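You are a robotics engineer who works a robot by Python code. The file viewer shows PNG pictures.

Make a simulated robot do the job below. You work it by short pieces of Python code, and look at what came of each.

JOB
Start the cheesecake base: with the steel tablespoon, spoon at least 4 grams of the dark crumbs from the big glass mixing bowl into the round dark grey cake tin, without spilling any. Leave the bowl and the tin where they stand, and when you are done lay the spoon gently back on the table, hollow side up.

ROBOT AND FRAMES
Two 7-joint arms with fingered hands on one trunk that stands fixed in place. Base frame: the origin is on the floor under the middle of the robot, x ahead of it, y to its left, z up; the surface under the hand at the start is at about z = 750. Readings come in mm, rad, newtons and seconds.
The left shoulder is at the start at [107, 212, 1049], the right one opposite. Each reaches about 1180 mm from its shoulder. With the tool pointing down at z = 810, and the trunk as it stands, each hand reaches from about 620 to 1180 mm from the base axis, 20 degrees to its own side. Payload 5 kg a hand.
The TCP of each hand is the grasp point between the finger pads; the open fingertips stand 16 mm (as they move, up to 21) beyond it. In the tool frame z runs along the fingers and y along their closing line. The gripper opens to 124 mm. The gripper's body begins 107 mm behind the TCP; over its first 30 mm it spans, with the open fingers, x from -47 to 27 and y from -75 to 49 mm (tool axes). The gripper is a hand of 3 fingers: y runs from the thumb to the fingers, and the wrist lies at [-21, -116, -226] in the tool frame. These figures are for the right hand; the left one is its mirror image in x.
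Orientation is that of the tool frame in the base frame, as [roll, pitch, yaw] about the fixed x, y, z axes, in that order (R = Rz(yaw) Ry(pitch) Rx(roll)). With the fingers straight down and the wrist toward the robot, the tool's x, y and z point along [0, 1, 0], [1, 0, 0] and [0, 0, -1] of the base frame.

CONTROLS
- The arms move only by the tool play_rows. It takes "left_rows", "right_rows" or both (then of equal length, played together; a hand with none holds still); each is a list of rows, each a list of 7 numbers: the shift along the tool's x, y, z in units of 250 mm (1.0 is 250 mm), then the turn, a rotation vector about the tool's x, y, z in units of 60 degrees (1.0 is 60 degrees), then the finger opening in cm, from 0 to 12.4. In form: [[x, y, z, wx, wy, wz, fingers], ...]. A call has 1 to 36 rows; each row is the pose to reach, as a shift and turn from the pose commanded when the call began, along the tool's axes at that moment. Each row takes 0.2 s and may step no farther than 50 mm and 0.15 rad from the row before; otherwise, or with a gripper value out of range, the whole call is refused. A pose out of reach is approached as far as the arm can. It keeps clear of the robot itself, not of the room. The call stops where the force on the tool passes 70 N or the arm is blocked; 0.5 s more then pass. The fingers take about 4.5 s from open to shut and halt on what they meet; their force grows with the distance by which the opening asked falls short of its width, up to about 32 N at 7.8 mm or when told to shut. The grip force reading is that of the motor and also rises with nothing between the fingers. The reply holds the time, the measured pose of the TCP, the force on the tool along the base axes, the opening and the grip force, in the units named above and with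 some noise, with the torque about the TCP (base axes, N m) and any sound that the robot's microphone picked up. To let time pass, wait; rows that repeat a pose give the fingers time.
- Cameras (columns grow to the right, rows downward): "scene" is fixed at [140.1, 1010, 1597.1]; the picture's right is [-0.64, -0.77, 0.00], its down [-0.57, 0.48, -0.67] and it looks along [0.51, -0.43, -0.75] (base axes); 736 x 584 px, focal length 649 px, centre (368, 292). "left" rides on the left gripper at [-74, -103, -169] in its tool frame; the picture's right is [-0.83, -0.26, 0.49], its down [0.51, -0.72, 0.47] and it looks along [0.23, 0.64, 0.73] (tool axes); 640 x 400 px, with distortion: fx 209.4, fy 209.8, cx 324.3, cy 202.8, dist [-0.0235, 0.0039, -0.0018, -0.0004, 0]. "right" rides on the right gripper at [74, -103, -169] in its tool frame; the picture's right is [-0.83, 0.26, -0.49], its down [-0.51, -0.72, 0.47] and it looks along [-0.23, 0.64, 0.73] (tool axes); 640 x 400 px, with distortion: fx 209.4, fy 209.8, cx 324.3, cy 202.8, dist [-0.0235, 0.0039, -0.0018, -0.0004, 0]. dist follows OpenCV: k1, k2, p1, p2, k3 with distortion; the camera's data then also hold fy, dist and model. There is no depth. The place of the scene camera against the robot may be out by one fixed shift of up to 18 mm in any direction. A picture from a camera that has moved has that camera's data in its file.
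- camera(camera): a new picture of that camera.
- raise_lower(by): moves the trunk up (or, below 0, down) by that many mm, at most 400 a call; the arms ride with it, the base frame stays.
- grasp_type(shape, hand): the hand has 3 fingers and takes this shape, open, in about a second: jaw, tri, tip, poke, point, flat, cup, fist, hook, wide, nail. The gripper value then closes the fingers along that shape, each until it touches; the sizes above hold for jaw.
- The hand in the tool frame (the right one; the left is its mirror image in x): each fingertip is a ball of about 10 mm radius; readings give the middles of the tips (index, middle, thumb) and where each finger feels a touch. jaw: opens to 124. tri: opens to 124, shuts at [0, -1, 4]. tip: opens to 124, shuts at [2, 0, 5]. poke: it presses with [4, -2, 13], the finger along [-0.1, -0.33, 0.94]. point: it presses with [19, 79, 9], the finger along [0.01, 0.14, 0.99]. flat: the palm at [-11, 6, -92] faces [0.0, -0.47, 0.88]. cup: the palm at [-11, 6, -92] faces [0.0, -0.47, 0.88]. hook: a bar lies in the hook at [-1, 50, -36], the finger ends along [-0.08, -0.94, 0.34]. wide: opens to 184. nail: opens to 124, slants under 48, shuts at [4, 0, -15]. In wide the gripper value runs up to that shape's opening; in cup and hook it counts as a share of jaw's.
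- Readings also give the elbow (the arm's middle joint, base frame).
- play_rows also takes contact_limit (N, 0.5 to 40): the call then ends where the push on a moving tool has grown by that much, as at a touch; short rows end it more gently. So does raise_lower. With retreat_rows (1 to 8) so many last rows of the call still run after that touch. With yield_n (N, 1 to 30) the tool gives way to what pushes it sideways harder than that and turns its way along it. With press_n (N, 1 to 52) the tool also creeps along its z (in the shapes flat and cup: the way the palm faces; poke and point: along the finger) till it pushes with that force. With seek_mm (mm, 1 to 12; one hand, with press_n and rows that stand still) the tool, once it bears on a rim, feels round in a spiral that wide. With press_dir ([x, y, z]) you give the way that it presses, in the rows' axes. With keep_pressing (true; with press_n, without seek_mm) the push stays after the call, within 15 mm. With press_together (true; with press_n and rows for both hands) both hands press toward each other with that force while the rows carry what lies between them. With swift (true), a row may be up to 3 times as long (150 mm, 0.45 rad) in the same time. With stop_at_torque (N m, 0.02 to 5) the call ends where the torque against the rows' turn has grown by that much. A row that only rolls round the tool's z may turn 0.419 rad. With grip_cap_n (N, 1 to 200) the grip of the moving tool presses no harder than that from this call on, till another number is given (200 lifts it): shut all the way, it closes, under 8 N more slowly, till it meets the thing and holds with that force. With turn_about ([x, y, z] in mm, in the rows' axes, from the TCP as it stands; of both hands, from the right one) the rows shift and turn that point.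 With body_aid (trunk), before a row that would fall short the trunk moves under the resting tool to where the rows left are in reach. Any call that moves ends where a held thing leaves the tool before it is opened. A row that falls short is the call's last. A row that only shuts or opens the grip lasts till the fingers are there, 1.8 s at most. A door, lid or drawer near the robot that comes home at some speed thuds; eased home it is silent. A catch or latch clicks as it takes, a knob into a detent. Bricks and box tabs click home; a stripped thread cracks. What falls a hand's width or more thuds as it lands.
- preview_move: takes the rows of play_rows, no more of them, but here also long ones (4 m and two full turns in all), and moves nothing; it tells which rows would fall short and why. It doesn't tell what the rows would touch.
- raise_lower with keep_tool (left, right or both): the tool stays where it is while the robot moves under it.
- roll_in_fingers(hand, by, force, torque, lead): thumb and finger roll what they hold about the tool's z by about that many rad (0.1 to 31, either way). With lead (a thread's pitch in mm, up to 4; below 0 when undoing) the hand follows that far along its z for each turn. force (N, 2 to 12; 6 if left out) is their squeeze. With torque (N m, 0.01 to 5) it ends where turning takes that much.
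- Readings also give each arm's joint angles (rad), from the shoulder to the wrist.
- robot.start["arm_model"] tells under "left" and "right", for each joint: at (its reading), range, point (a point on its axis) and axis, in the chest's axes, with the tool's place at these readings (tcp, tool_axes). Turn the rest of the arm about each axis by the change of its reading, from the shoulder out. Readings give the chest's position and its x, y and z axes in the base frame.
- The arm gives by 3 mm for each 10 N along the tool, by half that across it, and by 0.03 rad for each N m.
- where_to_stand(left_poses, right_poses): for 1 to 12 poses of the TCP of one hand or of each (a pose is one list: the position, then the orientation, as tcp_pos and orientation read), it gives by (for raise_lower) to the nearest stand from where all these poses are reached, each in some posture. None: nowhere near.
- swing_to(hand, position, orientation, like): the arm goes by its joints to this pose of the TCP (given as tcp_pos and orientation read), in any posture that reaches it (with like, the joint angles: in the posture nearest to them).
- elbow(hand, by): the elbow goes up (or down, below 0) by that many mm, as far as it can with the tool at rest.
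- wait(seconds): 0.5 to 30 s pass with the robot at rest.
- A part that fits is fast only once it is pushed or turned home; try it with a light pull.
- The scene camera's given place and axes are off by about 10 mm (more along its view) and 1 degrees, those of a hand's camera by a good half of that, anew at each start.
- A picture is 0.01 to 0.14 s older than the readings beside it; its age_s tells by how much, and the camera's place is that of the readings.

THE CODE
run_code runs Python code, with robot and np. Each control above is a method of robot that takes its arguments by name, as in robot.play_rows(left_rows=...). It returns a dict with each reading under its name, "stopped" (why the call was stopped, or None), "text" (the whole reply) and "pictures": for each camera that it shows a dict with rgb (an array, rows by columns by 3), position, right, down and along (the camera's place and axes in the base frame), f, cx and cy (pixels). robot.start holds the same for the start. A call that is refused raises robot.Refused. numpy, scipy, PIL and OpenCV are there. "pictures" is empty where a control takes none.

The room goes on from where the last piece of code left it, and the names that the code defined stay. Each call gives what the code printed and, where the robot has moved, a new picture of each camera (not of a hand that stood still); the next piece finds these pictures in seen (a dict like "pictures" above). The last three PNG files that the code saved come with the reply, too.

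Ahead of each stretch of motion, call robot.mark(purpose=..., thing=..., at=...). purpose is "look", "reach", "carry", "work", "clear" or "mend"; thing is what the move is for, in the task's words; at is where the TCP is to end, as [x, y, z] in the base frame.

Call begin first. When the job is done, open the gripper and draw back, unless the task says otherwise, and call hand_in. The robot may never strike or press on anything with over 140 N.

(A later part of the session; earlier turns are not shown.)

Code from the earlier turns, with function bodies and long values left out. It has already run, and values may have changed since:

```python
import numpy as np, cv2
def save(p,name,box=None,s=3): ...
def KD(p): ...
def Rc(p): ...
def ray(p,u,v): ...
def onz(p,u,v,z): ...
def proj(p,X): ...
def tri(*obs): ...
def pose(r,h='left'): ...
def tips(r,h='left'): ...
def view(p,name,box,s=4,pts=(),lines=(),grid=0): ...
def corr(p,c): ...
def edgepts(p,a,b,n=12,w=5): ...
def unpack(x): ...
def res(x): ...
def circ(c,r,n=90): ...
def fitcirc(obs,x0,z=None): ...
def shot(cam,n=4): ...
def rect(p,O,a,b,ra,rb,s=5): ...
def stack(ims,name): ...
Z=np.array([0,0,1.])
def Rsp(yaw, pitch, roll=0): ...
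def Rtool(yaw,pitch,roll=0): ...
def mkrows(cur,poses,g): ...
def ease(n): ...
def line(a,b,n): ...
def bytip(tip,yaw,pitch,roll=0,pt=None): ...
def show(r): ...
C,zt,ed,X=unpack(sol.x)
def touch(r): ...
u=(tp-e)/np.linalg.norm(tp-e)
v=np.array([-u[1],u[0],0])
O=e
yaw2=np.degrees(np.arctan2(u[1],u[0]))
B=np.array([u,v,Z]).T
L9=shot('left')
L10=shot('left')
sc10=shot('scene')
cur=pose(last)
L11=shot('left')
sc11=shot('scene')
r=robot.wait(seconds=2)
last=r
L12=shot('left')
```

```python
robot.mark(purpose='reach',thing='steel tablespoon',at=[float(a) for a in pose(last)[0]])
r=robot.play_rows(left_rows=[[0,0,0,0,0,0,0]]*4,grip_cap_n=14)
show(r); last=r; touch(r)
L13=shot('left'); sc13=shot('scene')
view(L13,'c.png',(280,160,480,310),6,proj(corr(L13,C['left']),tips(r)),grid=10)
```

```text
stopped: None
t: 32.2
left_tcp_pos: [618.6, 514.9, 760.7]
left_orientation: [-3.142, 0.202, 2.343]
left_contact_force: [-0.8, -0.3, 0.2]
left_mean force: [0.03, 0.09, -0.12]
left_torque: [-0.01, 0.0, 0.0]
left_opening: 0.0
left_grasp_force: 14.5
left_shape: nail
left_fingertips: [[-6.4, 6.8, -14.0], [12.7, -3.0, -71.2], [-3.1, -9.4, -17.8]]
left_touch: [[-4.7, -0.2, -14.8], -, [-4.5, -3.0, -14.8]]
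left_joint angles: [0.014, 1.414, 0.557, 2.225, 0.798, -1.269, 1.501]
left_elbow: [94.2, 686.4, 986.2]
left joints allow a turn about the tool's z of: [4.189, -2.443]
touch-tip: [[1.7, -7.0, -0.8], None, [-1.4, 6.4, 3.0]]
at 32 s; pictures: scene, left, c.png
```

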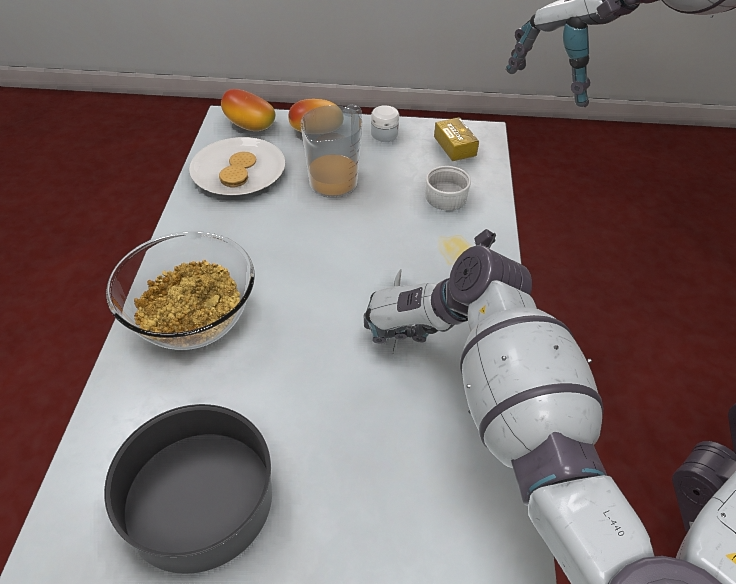

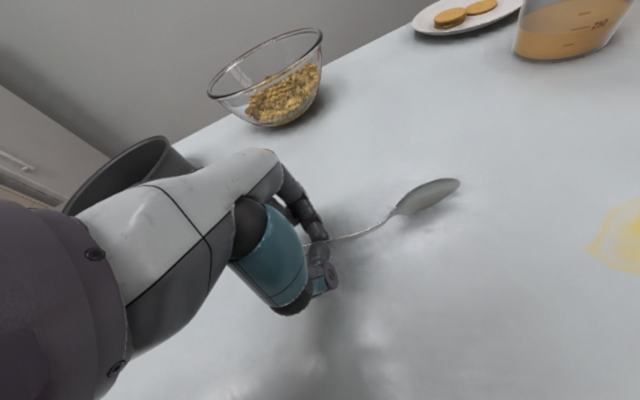

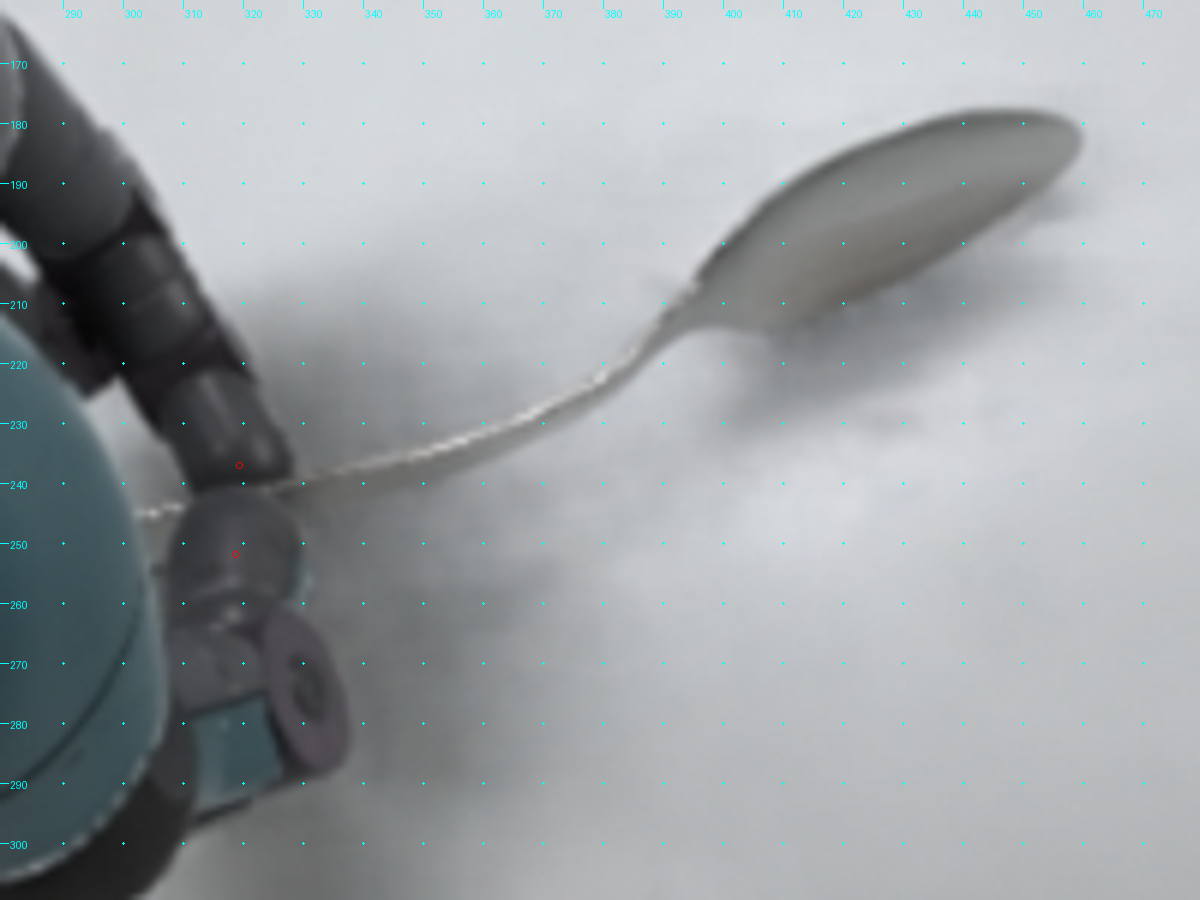

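```python
cur=pose(last); pin=np.array([-4.5,-1.5,-15.]); Pw=cur[0]+cur[1]@pin
def about(Pa,Ra,Pb,Rb,pt,n): return [(t-R@pt,R) for t,R in line((Pa,Ra),(Pb,Rb),n)]
ps=about(Pw,cur[1],Pw-1*Z,Rtool(yaw2,2,-34),pin,9)
print(robot.preview_move(left_rows=mkrows(cur,ps,0))['text'])
robot.mark(purpose='mend',thing='steel tablespoon',at=[float(a) for a in ps[-1][0]])
r=robot.play_rows(left_rows=mkrows(cur,ps,0),contact_limit=5,grip_cap_n=8)
show(r); last=r; touch(r)
L14=shot('left'); sc14=shot('scene')
view(L14,'c.png',(280,160,480,310),6,proj(corr(L14,C['left']),tips(r)),grid=10)
view(sc14,'b.png',(345,255,445,370),8,proj(corr(sc14,C['scene']),tips(r)),grid=10)
```

```text
every row is in reach
left fingertips at the last pose, as now bent (base frame): [[624.0, 515.0, 770.0], [618.0, 550.0, 819.0], [613.0, 509.0, 782.0]]
stopped: None
t: 34.5
left_tcp_pos: [610.3, 507.5, 761.2]
left_orientation: [-2.536, 0.143, 2.468]
left_contact_force: [-0.3, 0.4, 0.1]
left_torque: [0.01, -0.02, 0.03]
left_opening: 0.0
left_grasp_force: 7.7
left_shape: nail
left_fingertips: [[-6.4, 6.8, -14.0], [12.7, -3.0, -71.2], [-2.7, -11.3, -17.8]]
left_touch: [[-3.6, 0.0, -12.7], -, [-4.7, -1.6, -16.0]]
left_joint angles: [0.016, 1.649, 0.511, 1.887, 1.593, -1.272, 1.255]
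left_elbow: [166.1, 685.4, 1071.1]
left joints allow a turn about the tool's z of: [3.142, -2.443]
touch-tip: [[2.8, -6.8, 1.3], None, [-2.0, 9.7, 1.8]]
at 34 s; pictures: scene, left, c.png, b.png
```

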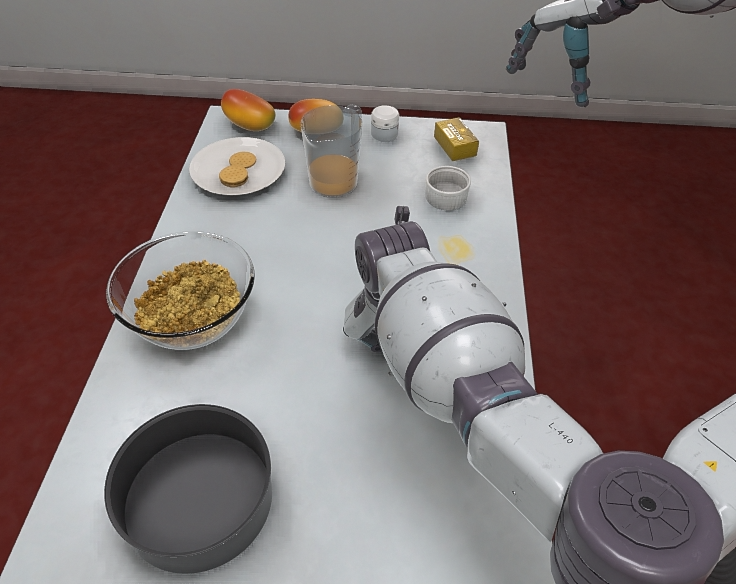

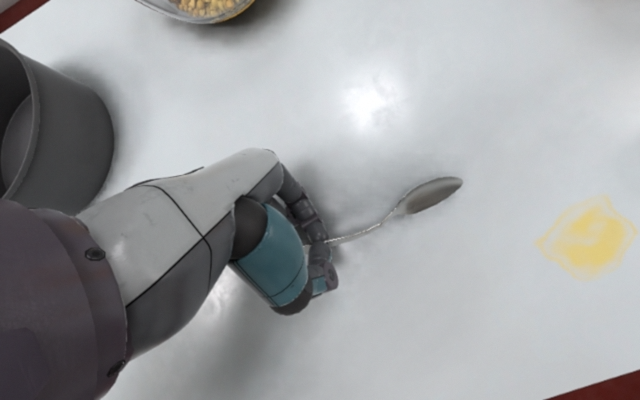

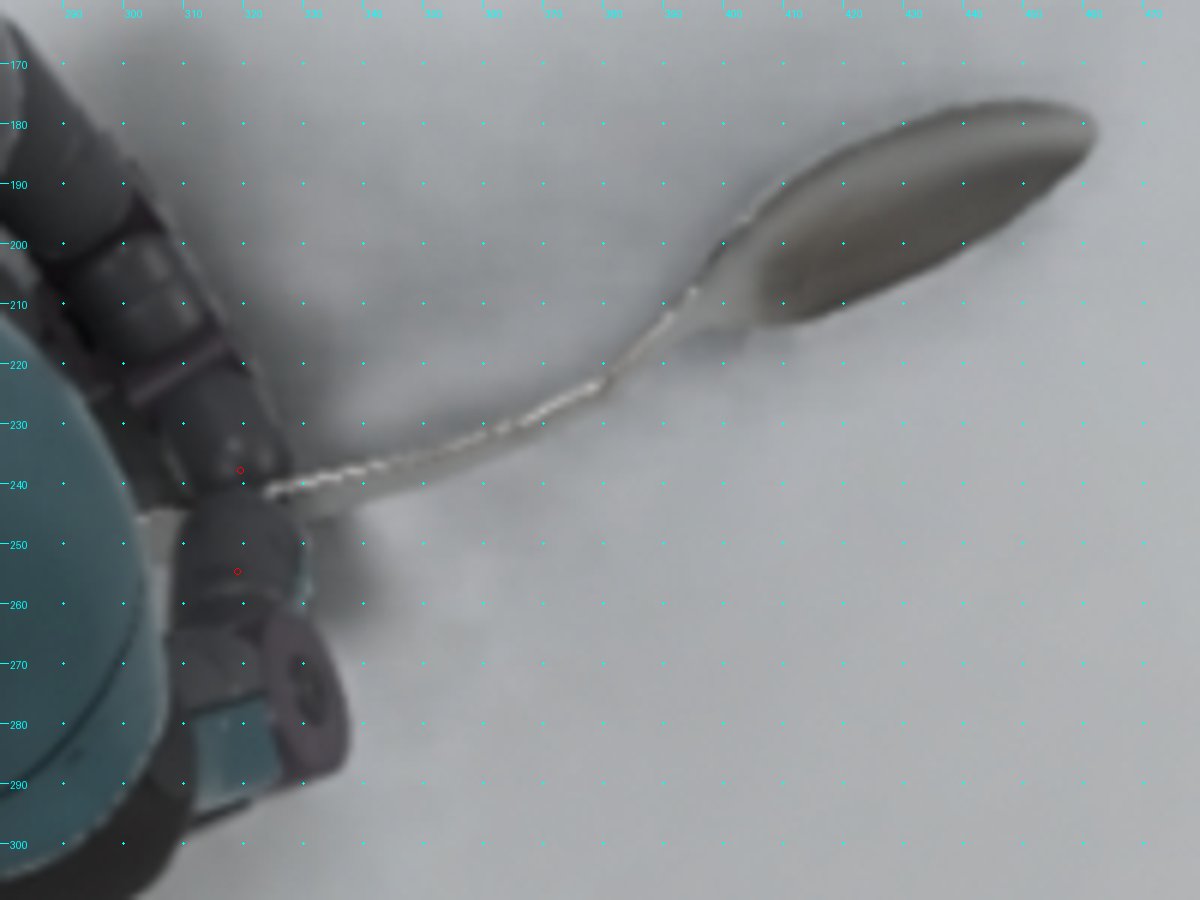

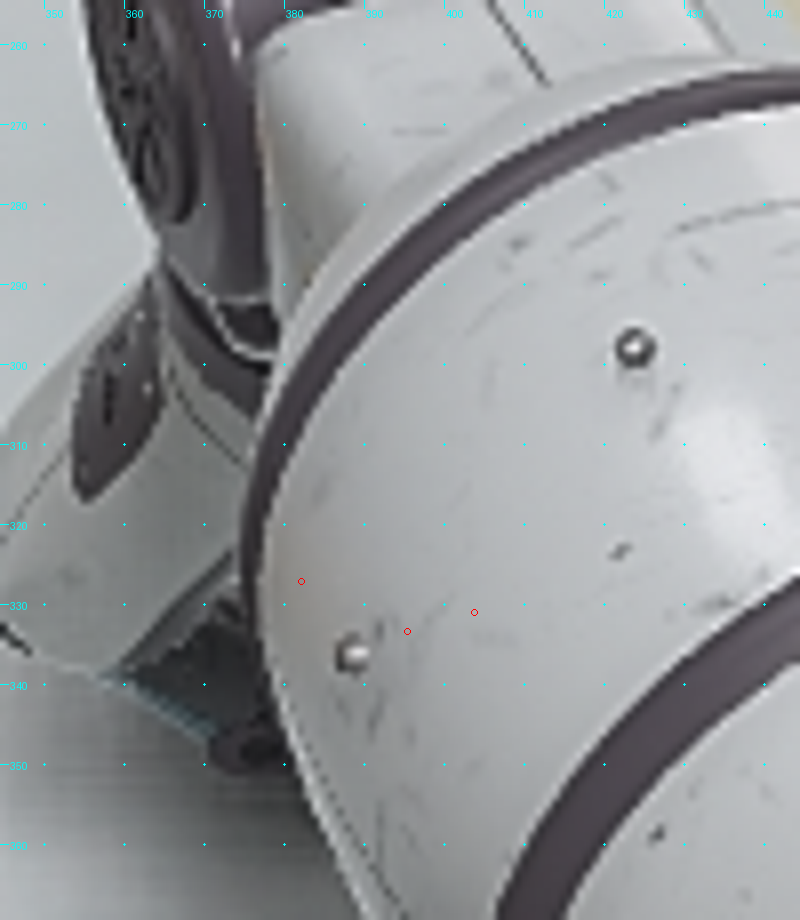

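```python
cur=pose(last); Pw=cur[0]+cur[1]@pin
RG=Rtool(yaw2,0); Pg=O+49*u+0.5*v+17.5*Z
ps=[cur]*3+about(Pw,cur[1],Pg,RG,pin,10)
g=[0.35,0.35,0.35,0.35,0.35,0.7,0.7,1.05,1.05,1.4,1.8,2.2,2.2]
robot.mark(purpose='mend',thing='steel tablespoon',at=[float(a) for a in ps[-1][0]])
r=robot.play_rows(left_rows=mkrows(cur,ps,g),contact_limit=6)
show(r); last=r; touch(r)
print((tips(r)-O)@B,(pose(r)[0]-O)@B)
L15=shot('left'); sc15=shot('scene'); R15=shot('right')
view(L15,'c.png',(280,150,490,310),5,proj(corr(L15,C['left']),tips(r)),grid=10)
stack([rect(corr(L9,C['left']),O+12*Z,u,v,(-20,220),(-30,30)),rect(corr(L15,C['left']),O+12*Z,u,v,(-20,220),(-40,40)),rect(corr(sc15,C['scene']),O+3*Z,u,v,(-20,220),(-30,30)),rect(corr(R15,C['right']),O+15*Z,u,v,(-20,220),(-40,40))],'a.png')
```

```text
stopped: None
t: 38.0
left_tcp_pos: [620.4, 516.0, 755.6]
left_orientation: [3.137, 0.208, 2.343]
left_contact_force: [0.4, 1.4, 4.6]
left_torque: [-0.04, 0.06, -0.01]
left_opening: 23.1
left_grasp_force: 0.1
left_shape: nail
left_fingertips: [[-4.6, 21.2, -12.8], [12.7, -3.4, -56.9], [-3.4, -22.8, -17.1]]
left_touch: [-, -, [2.4, -14.5, -6.9]]
left_joint angles: [0.0, 1.417, 0.552, 2.218, 0.784, -1.246, 1.513]
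left_elbow: [96.5, 686.7, 985.1]
left joints allow a turn about the tool's z of: [4.014, -2.443]
touch-tip: [None, None, [5.8, 8.3, 10.2]]
[[ 50.511  23.811  19.169]
 [ 24.419  -0.906  58.635]
 [ 48.346 -20.202  22.931]] [48.604  2.676  5.6  ]
at 38 s; pictures: scene, left, c.png, a.png
```

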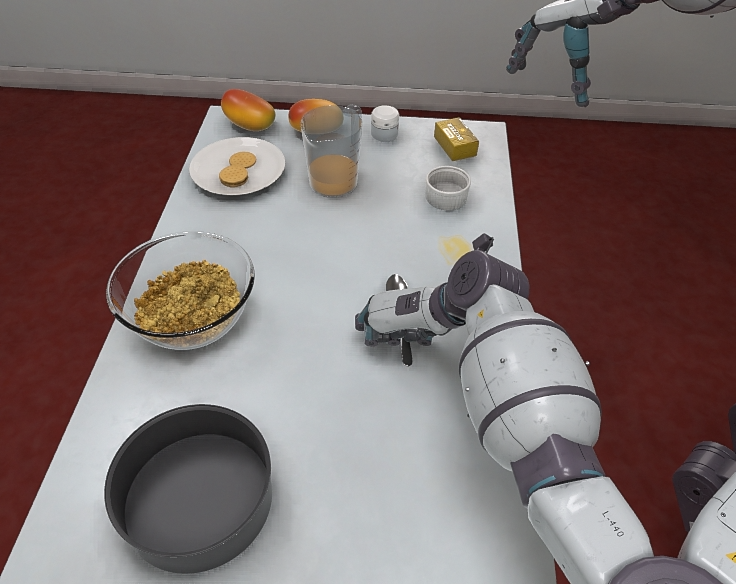

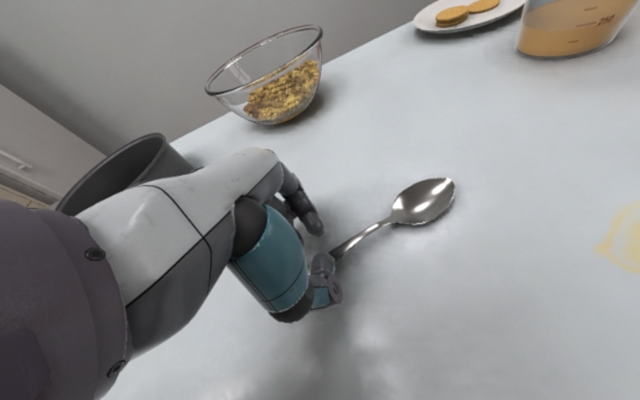

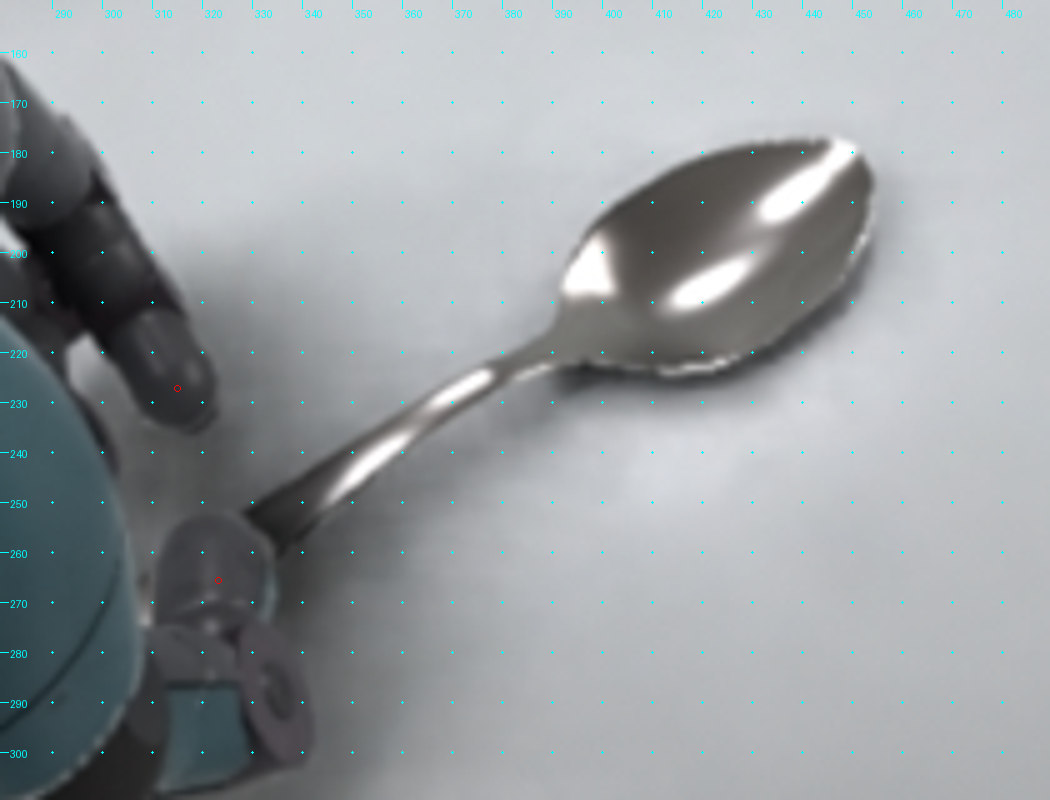

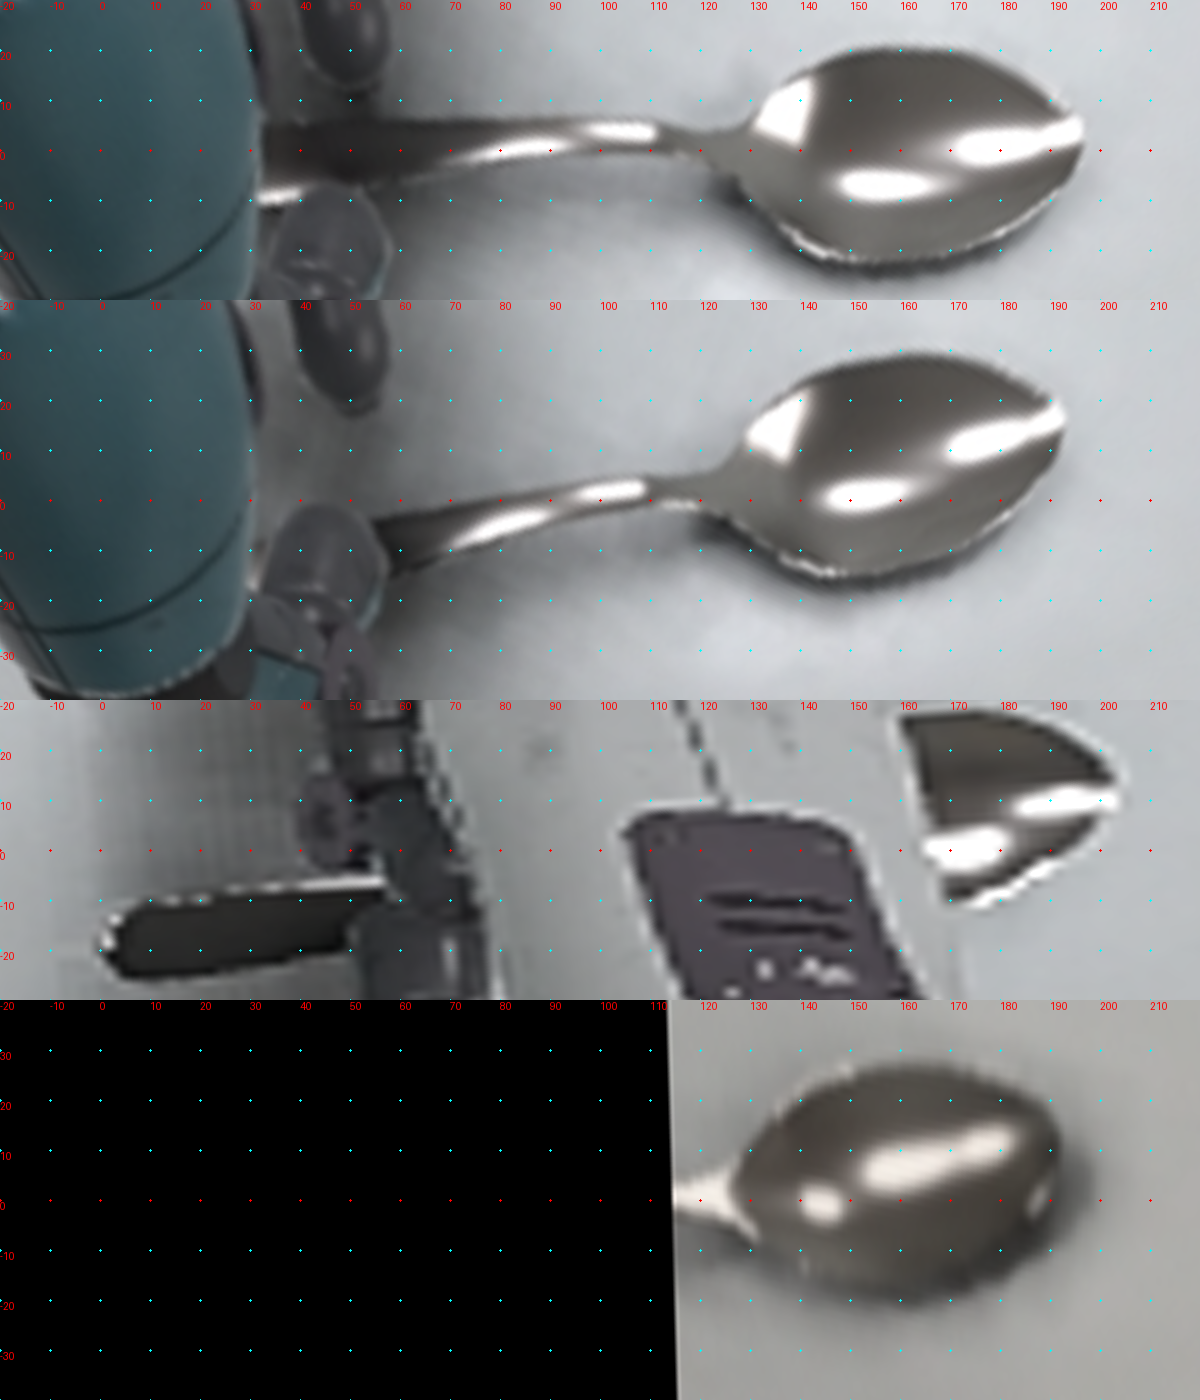

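```python
def reframe(e,tp):
    global O,u,v,B,yawS
    e2=O+e[0]*u+e[1]*v; t2=O+tp[0]*u+tp[1]*v
    u=(t2-e2)/np.linalg.norm(t2-e2); v=np.array([-u[1],u[0],0]); O=e2; yawS=np.degrees(np.arctan2(u[1],u[0])); B=np.array([u,v,Z]).T; print('yaw',yawS,O)
reframe((-0.5,-18.5),(192,12.8))
cur=pose(last); RG=Rtool(yawS+3,0); gp=np.array([-4,-1,-9.4])
G=O+55*u+12.7*Z-RG@gp
robot.mark(purpose='mend',thing='steel tablespoon',at=[float(a) for a in G])
# commanded pose is about 2 mm below the measured one (pressing)
c0=(cur[0]-2.0*Z,cur[1])
ps=[(cur[0]+2*Z,cur[1])]+line((cur[0]+3*Z,cur[1]),(G+7*Z,RG),4)+[(G+3*Z,RG),(G,RG)]
r=robot.play_rows(left_rows=mkrows(c0,ps,2.2))
show(r); last=r; touch(r)
t,R=pose(r); print((tips(r)-O)@B,(t+R@gp-O)@B)
L16=shot('left'); sc16=shot('scene')
view(L16,'c.png',(280,150,490,310),5,proj(corr(L16,C['left']),tips(r)),grid=10)
stack([rect(corr(L16,C['left']),O+12*Z,u,v,(-20,220),(-30,30)),rect(corr(sc16,C['scene']),O+3*Z,u,v,(-20,220),(-30,30))],'a.png')
```

```text
yaw -36.332524033633504 [570.903 536.24  750.   ]
stopped: None
t: 39.7
left_tcp_pos: [614.0, 505.7, 752.1]
left_orientation: [3.141, 0.206, 2.555]
left_contact_force: [-0.3, -1.2, -0.3]
left_torque: [0.01, -0.02, -0.05]
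left_opening: 23.2
left_grasp_force: 0.1
left_shape: nail
left_fingertips: [[-4.6, 21.2, -12.8], [12.7, -3.4, -56.9], [-3.2, -22.9, -16.0]]
left_joint angles: [0.009, 1.52, 0.48, 2.258, 0.75, -1.37, 1.833]
left_elbow: [125.4, 691.9, 1023.1]
left joints allow a turn about the tool's z of: [4.363, -1.396]
touch-tip: [None, None, None]
[[ 53.686  22.189  15.583]
 [ 28.933  -3.642  55.197]
 [ 53.764 -21.959  18.403]] [54.851  0.022 12.119]
at 40 s; pictures: scene, left, c.png, a.png
```

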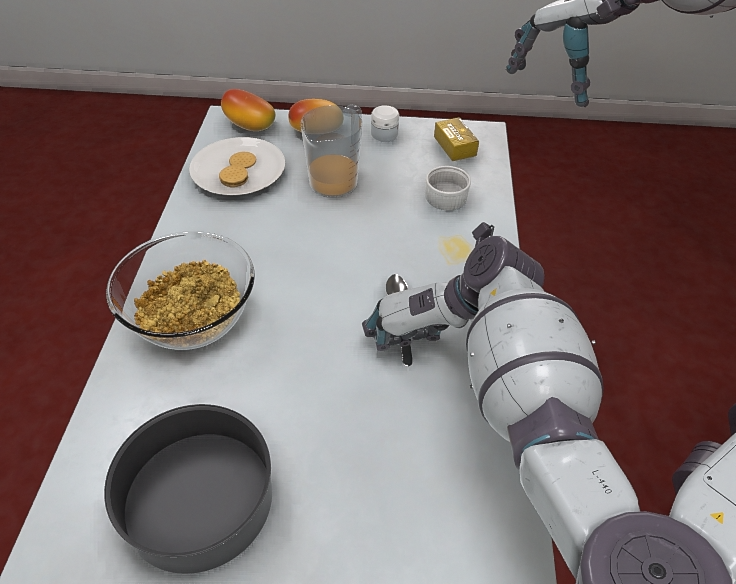

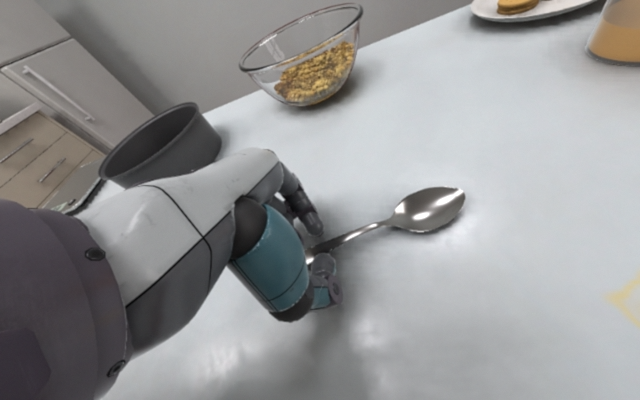

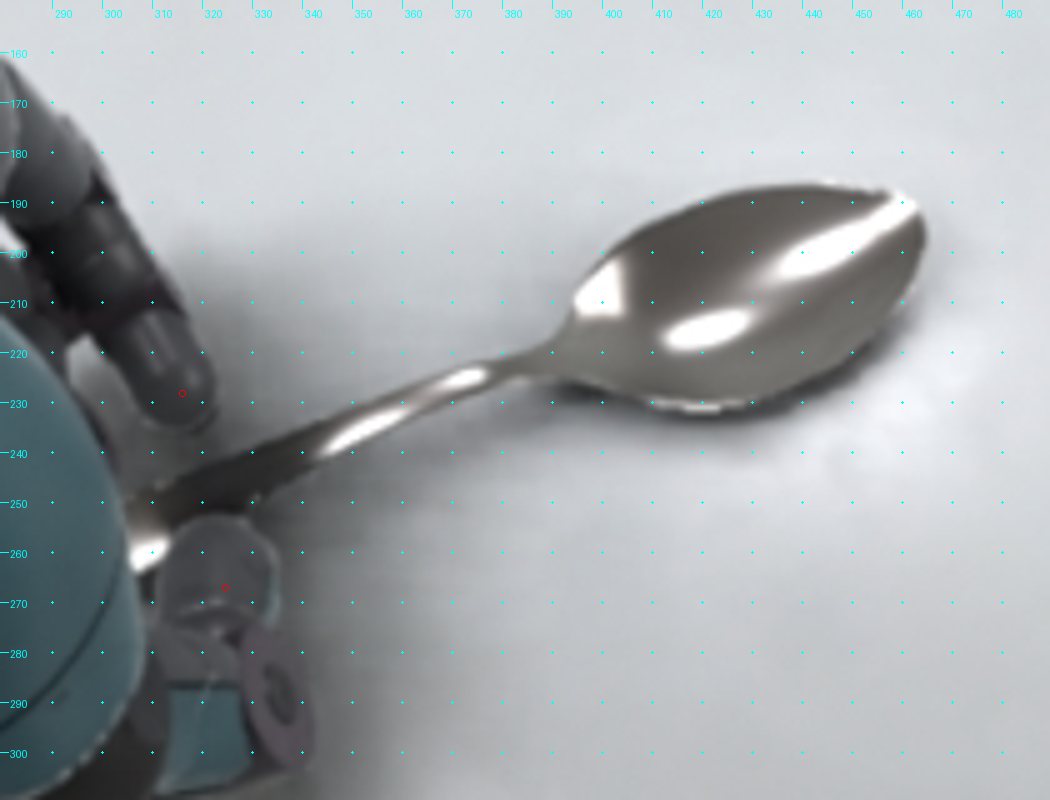

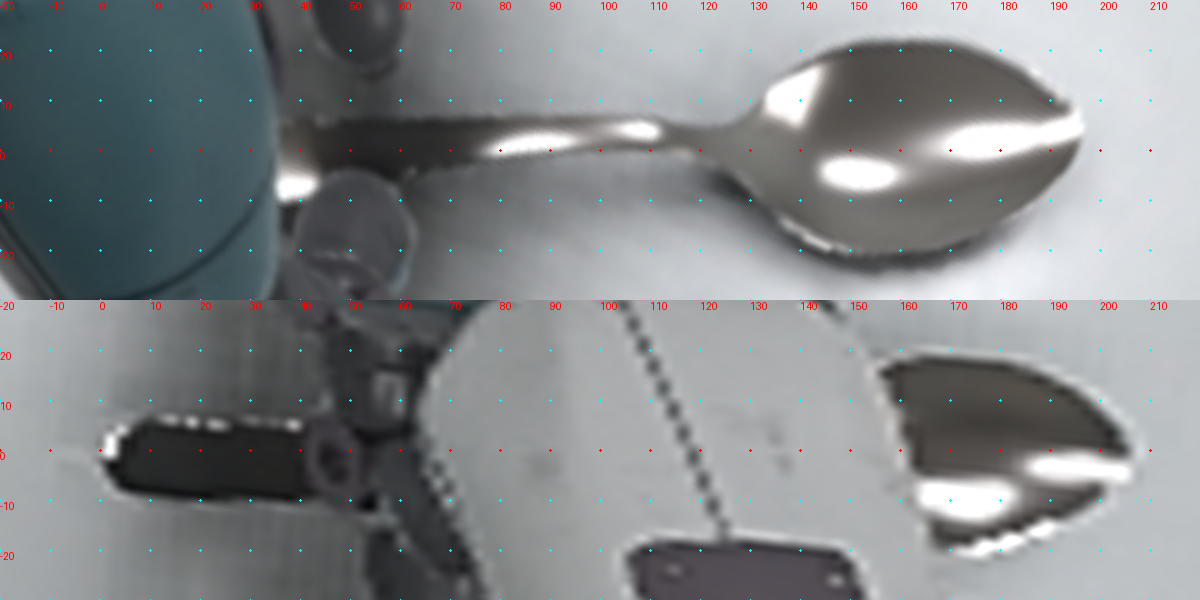

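```python
robot.mark(purpose='reach',thing='steel tablespoon',at=[float(a) for a in G])
r=robot.play_rows(left_rows=[[0,0,-0.5/250,0,0,0,0]]*3,grip_cap_n=5)
show(r); last=r; touch(r)
t,R=pose(r); print((tips(r)-O)@B,(t+R@gp-O)@B)
L17=shot('left'); sc17=shot('scene')
view(L17,'c.png',(280,160,480,310),6,proj(corr(L17,C['left']),tips(r)),grid=10)
```

```text
stopped: None
t: 41.6
left_tcp_pos: [613.9, 506.4, 753.0]
left_orientation: [3.141, 0.206, 2.555]
left_contact_force: [-0.2, 0.8, 1.4]
left_mean force: [-0.16, 0.19, 1.49]
left_torque: [0.01, 0.02, 0.0]
left_opening: 3.5
left_grasp_force: 4.9
left_shape: nail
left_fingertips: [[-5.6, 8.5, -14.4], [13.4, -4.8, -66.9], [-2.9, -16.2, -15.6]]
left_touch: [[-5.1, 2.9, -9.1], -, [-4.2, -8.6, -6.4]]
left_joint angles: [0.009, 1.52, 0.482, 2.258, 0.75, -1.372, 1.831]
left_elbow: [130.4, 691.8, 1021.7]
left joints allow a turn about the tool's z of: [4.363, -1.396]
touch-tip: [[0.5, -5.6, 5.3], None, [-1.3, 7.6, 9.2]]
[[ 54.446  10.038  18.246]
 [ 25.778  -4.671  65.742]
 [ 52.738 -14.772  18.854]] [54.356  0.526 13.019]
at 42 s; pictures: scene, left, c.png
```

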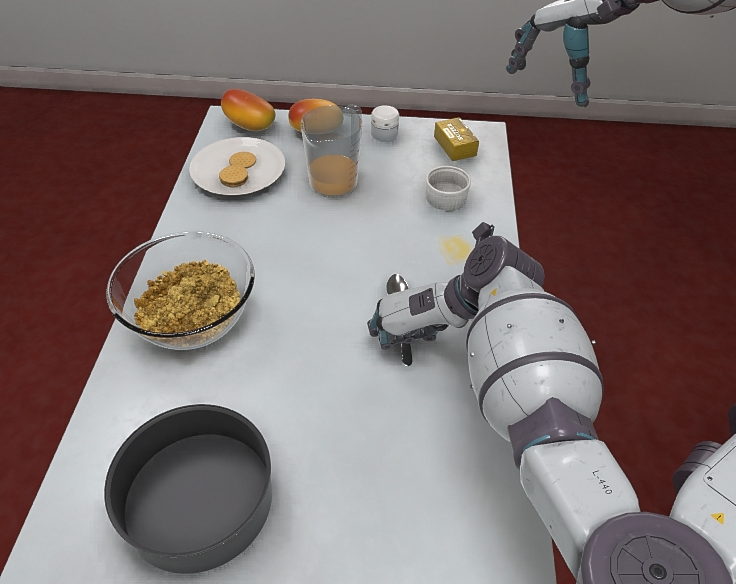

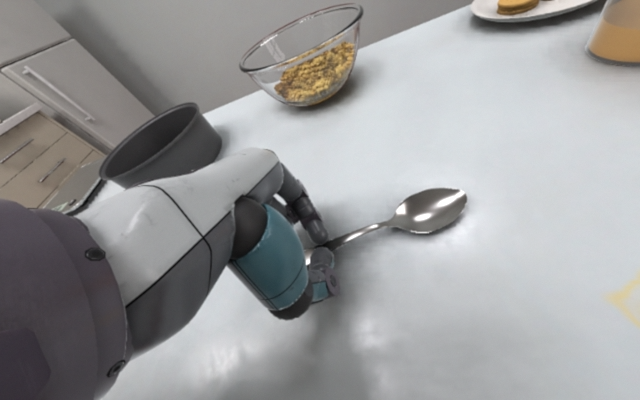

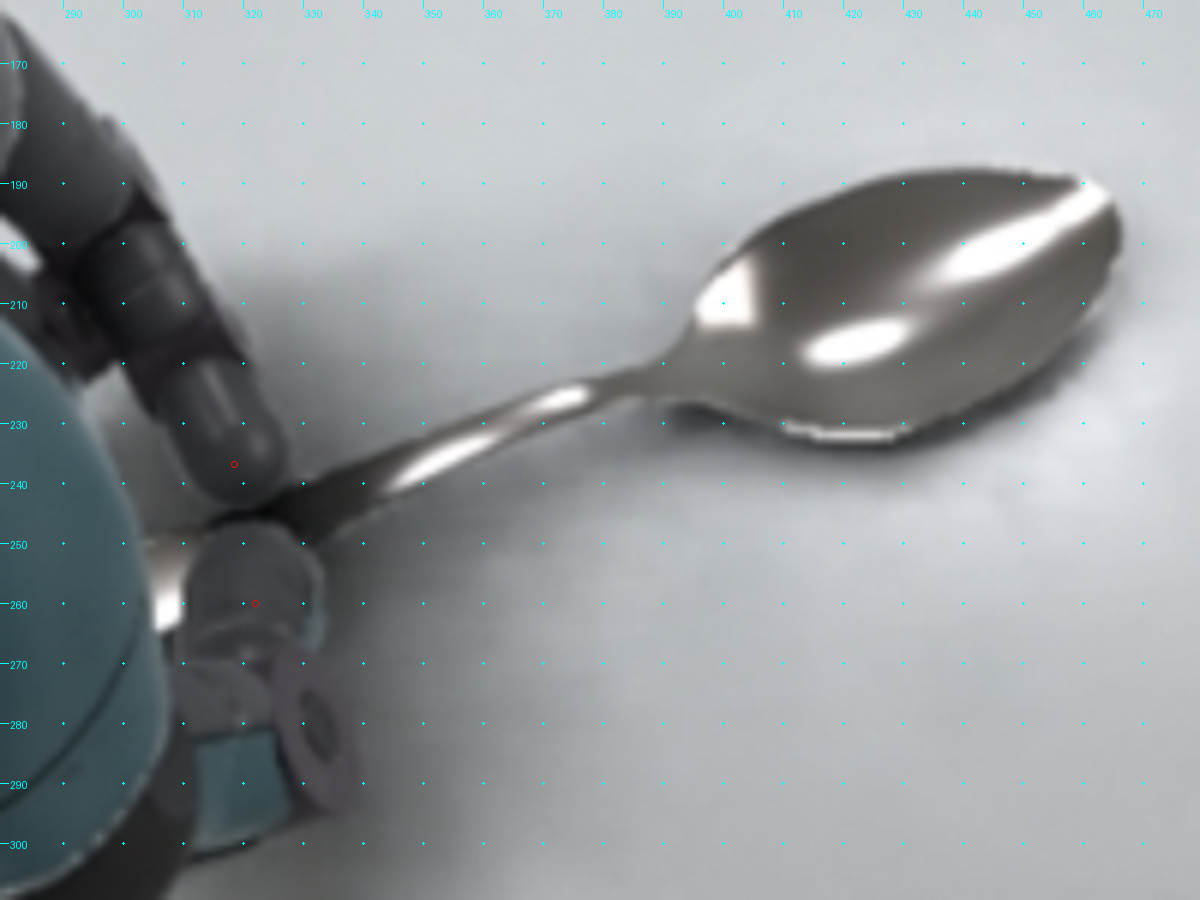

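```python
cur=pose(last)
r=robot.play_rows(left_rows=mkrows(cur,[(cur[0]+z*Z,cur[1]) for z in (0.5,1.2,2,2,2,2)],0),grip_cap_n=12)
show(r); last=r; touch(r)
t,R=pose(r); print((tips(r)-O)@B,(t+R@gp-O)@B)
L18=shot('left'); sc18=shot('scene')
view(L18,'c.png',(280,160,480,310),6,proj(corr(L18,C['left']),tips(r)),grid=10)
```

```text
stopped: None
t: 43.0
left_tcp_pos: [613.8, 505.1, 754.7]
left_orientation: [3.141, 0.206, 2.555]
left_contact_force: [0.4, 0.3, -0.1]
left_mean force: [-0.33, 0.02, -0.43]
left_torque: [0.02, 0.01, -0.03]
left_opening: 2.9
left_grasp_force: 5.1
left_shape: nail
left_fingertips: [[-5.6, 8.5, -14.4], [13.6, -3.8, -63.5], [-2.9, -16.2, -15.6]]
left_touch: [[-5.0, 3.0, -8.0], -, [-3.9, -9.0, -6.4]]
left_joint angles: [0.01, 1.518, 0.483, 2.26, 0.752, -1.375, 1.827]
left_elbow: [130.4, 691.8, 1021.7]
left joints allow a turn about the tool's z of: [4.363, -1.396]
touch-tip: [[0.6, -5.5, 6.4], None, [-1.0, 7.2, 9.2]]
[[ 55.136   8.932  19.946]
 [ 26.919  -4.753  64.073]
 [ 53.427 -15.878  20.554]] [55.046 -0.58  14.719]
at 43 s; pictures: scene, c.png
```

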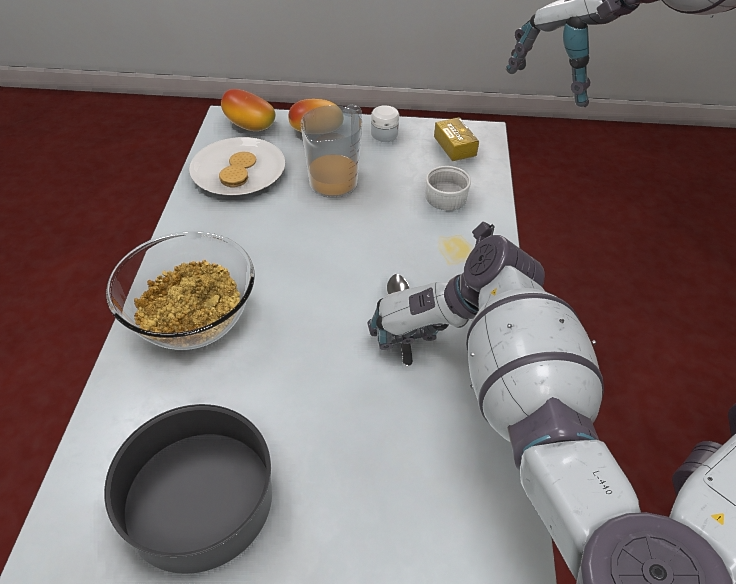

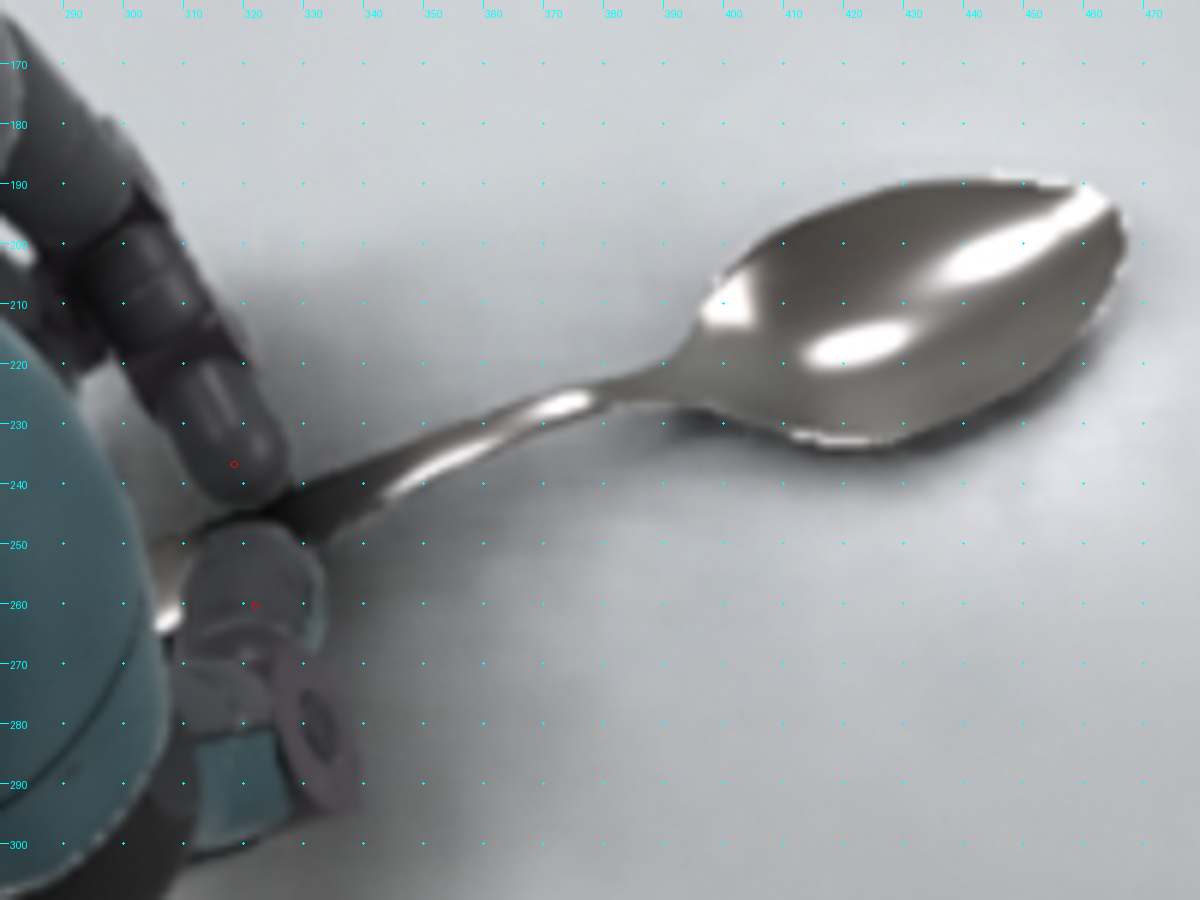

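```python
r=robot.play_rows(left_rows=[[0,0,0,0,0,0,0]]*4,grip_cap_n=15)
show(r); last=r; touch(r)
L19=shot('left'); sc19=shot('scene')
view(L19,'c.png',(280,160,480,310),6,proj(corr(L19,C['left']),tips(r)),grid=10)
```

```text
stopped: None
t: 43.9
left_tcp_pos: [613.8, 505.1, 754.7]
left_orientation: [3.141, 0.206, 2.555]
left_contact_force: [-0.2, 0.4, 0.2]
left_mean force: [0.05, 0.03, -0.22]
left_torque: [0.02, -0.02, -0.01]
left_opening: 2.9
left_grasp_force: 5.2
left_shape: nail
left_fingertips: [[-5.6, 8.5, -14.4], [13.1, -4.2, -62.0], [-2.9, -16.2, -15.6]]
left_touch: [[-5.1, 2.2, -8.0], -, [-4.2, -8.7, -7.1]]
left_joint angles: [0.01, 1.518, 0.483, 2.26, 0.752, -1.375, 1.827]
left_elbow: [130.4, 691.8, 1021.7]
left joints allow a turn about the tool's z of: [4.363, -1.396]
touch-tip: [[0.5, -6.3, 6.4], None, [-1.3, 7.5, 8.5]]
at 44 s; pictures: scene, c.png
```

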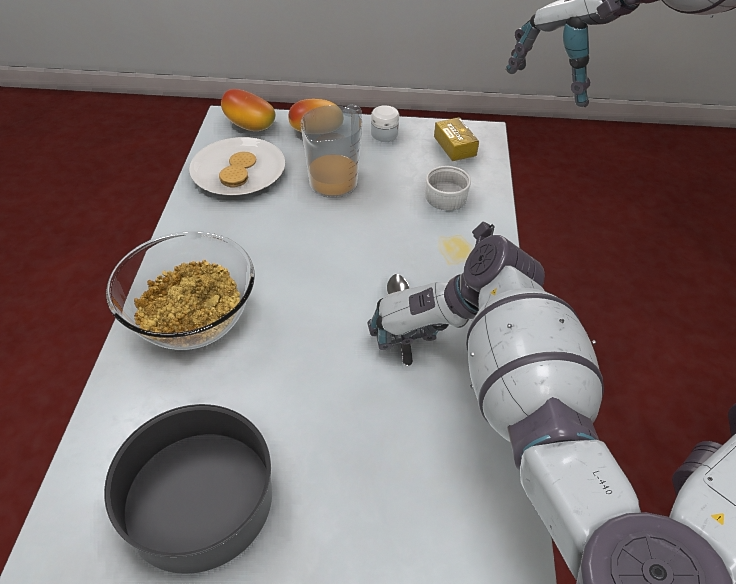

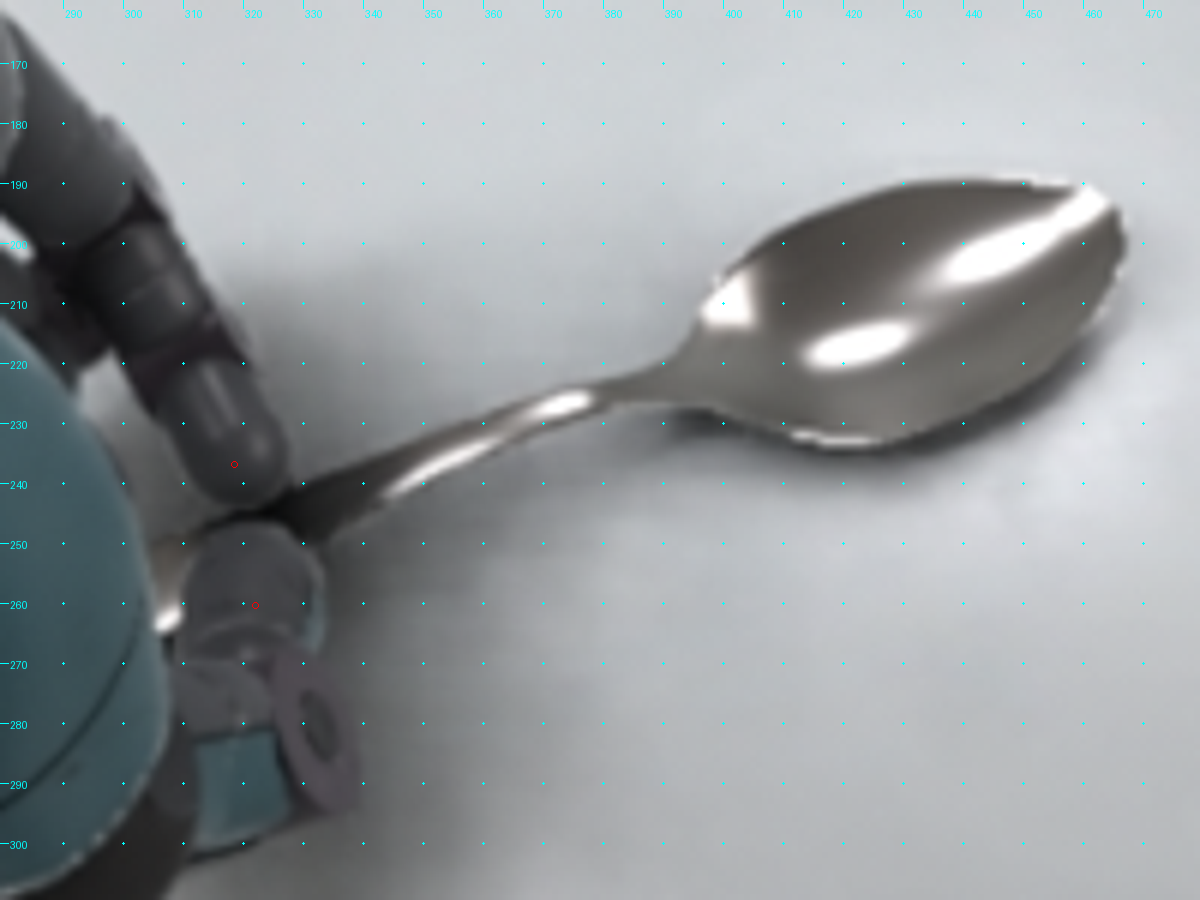

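```python
cur=pose(last)
robot.mark(purpose='mend',thing='steel tablespoon',at=[float(a) for a in cur[0]-1.6*Z])
tg=(cur[0]-1.6*Z+0.5*v,cur[1])
r=robot.play_rows(left_rows=mkrows(cur,[tg]*3,[0,1.3,1.3]))
t,R=pose(r); print(r['left_opening'],(t+R@gp-O)@B); last=r
L20=shot('left')
view(L20,'c.png',(280,160,480,310),6,proj(corr(L20,C['left']),tips(r)),grid=10)
stack([rect(corr(L16,C['left']),O+12*Z,u,v,(-20,220),(-30,30)),rect(corr(L20,C['left']),O+12*Z,u,v,(-20,220),(-30,30))],'a.png')
show(r)
```

```text
13.7 [55.33  -0.123 12.819]
stopped: None
t: 45.7
left_tcp_pos: [614.3, 505.3, 752.8]
left_orientation: [3.141, 0.206, 2.555]
left_contact_force: [0.2, 1.1, 0.1]
left_mean force: [0.06, -0.12, -0.37]
left_torque: [0.03, 0.03, 0.0]
left_opening: 13.7
left_grasp_force: 0.1
left_shape: nail
left_fingertips: [[-5.6, 17.9, -13.7], [13.3, -4.2, -57.0], [-3.1, -17.7, -15.8]]
left_joint angles: [0.009, 1.52, 0.48, 2.26, 0.75, -1.372, 1.831]
left_elbow: [130.4, 691.8, 1021.7]
left joints allow a turn about the tool's z of: [4.363, -1.396]
at 46 s; pictures: scene, left, c.png, a.png
```

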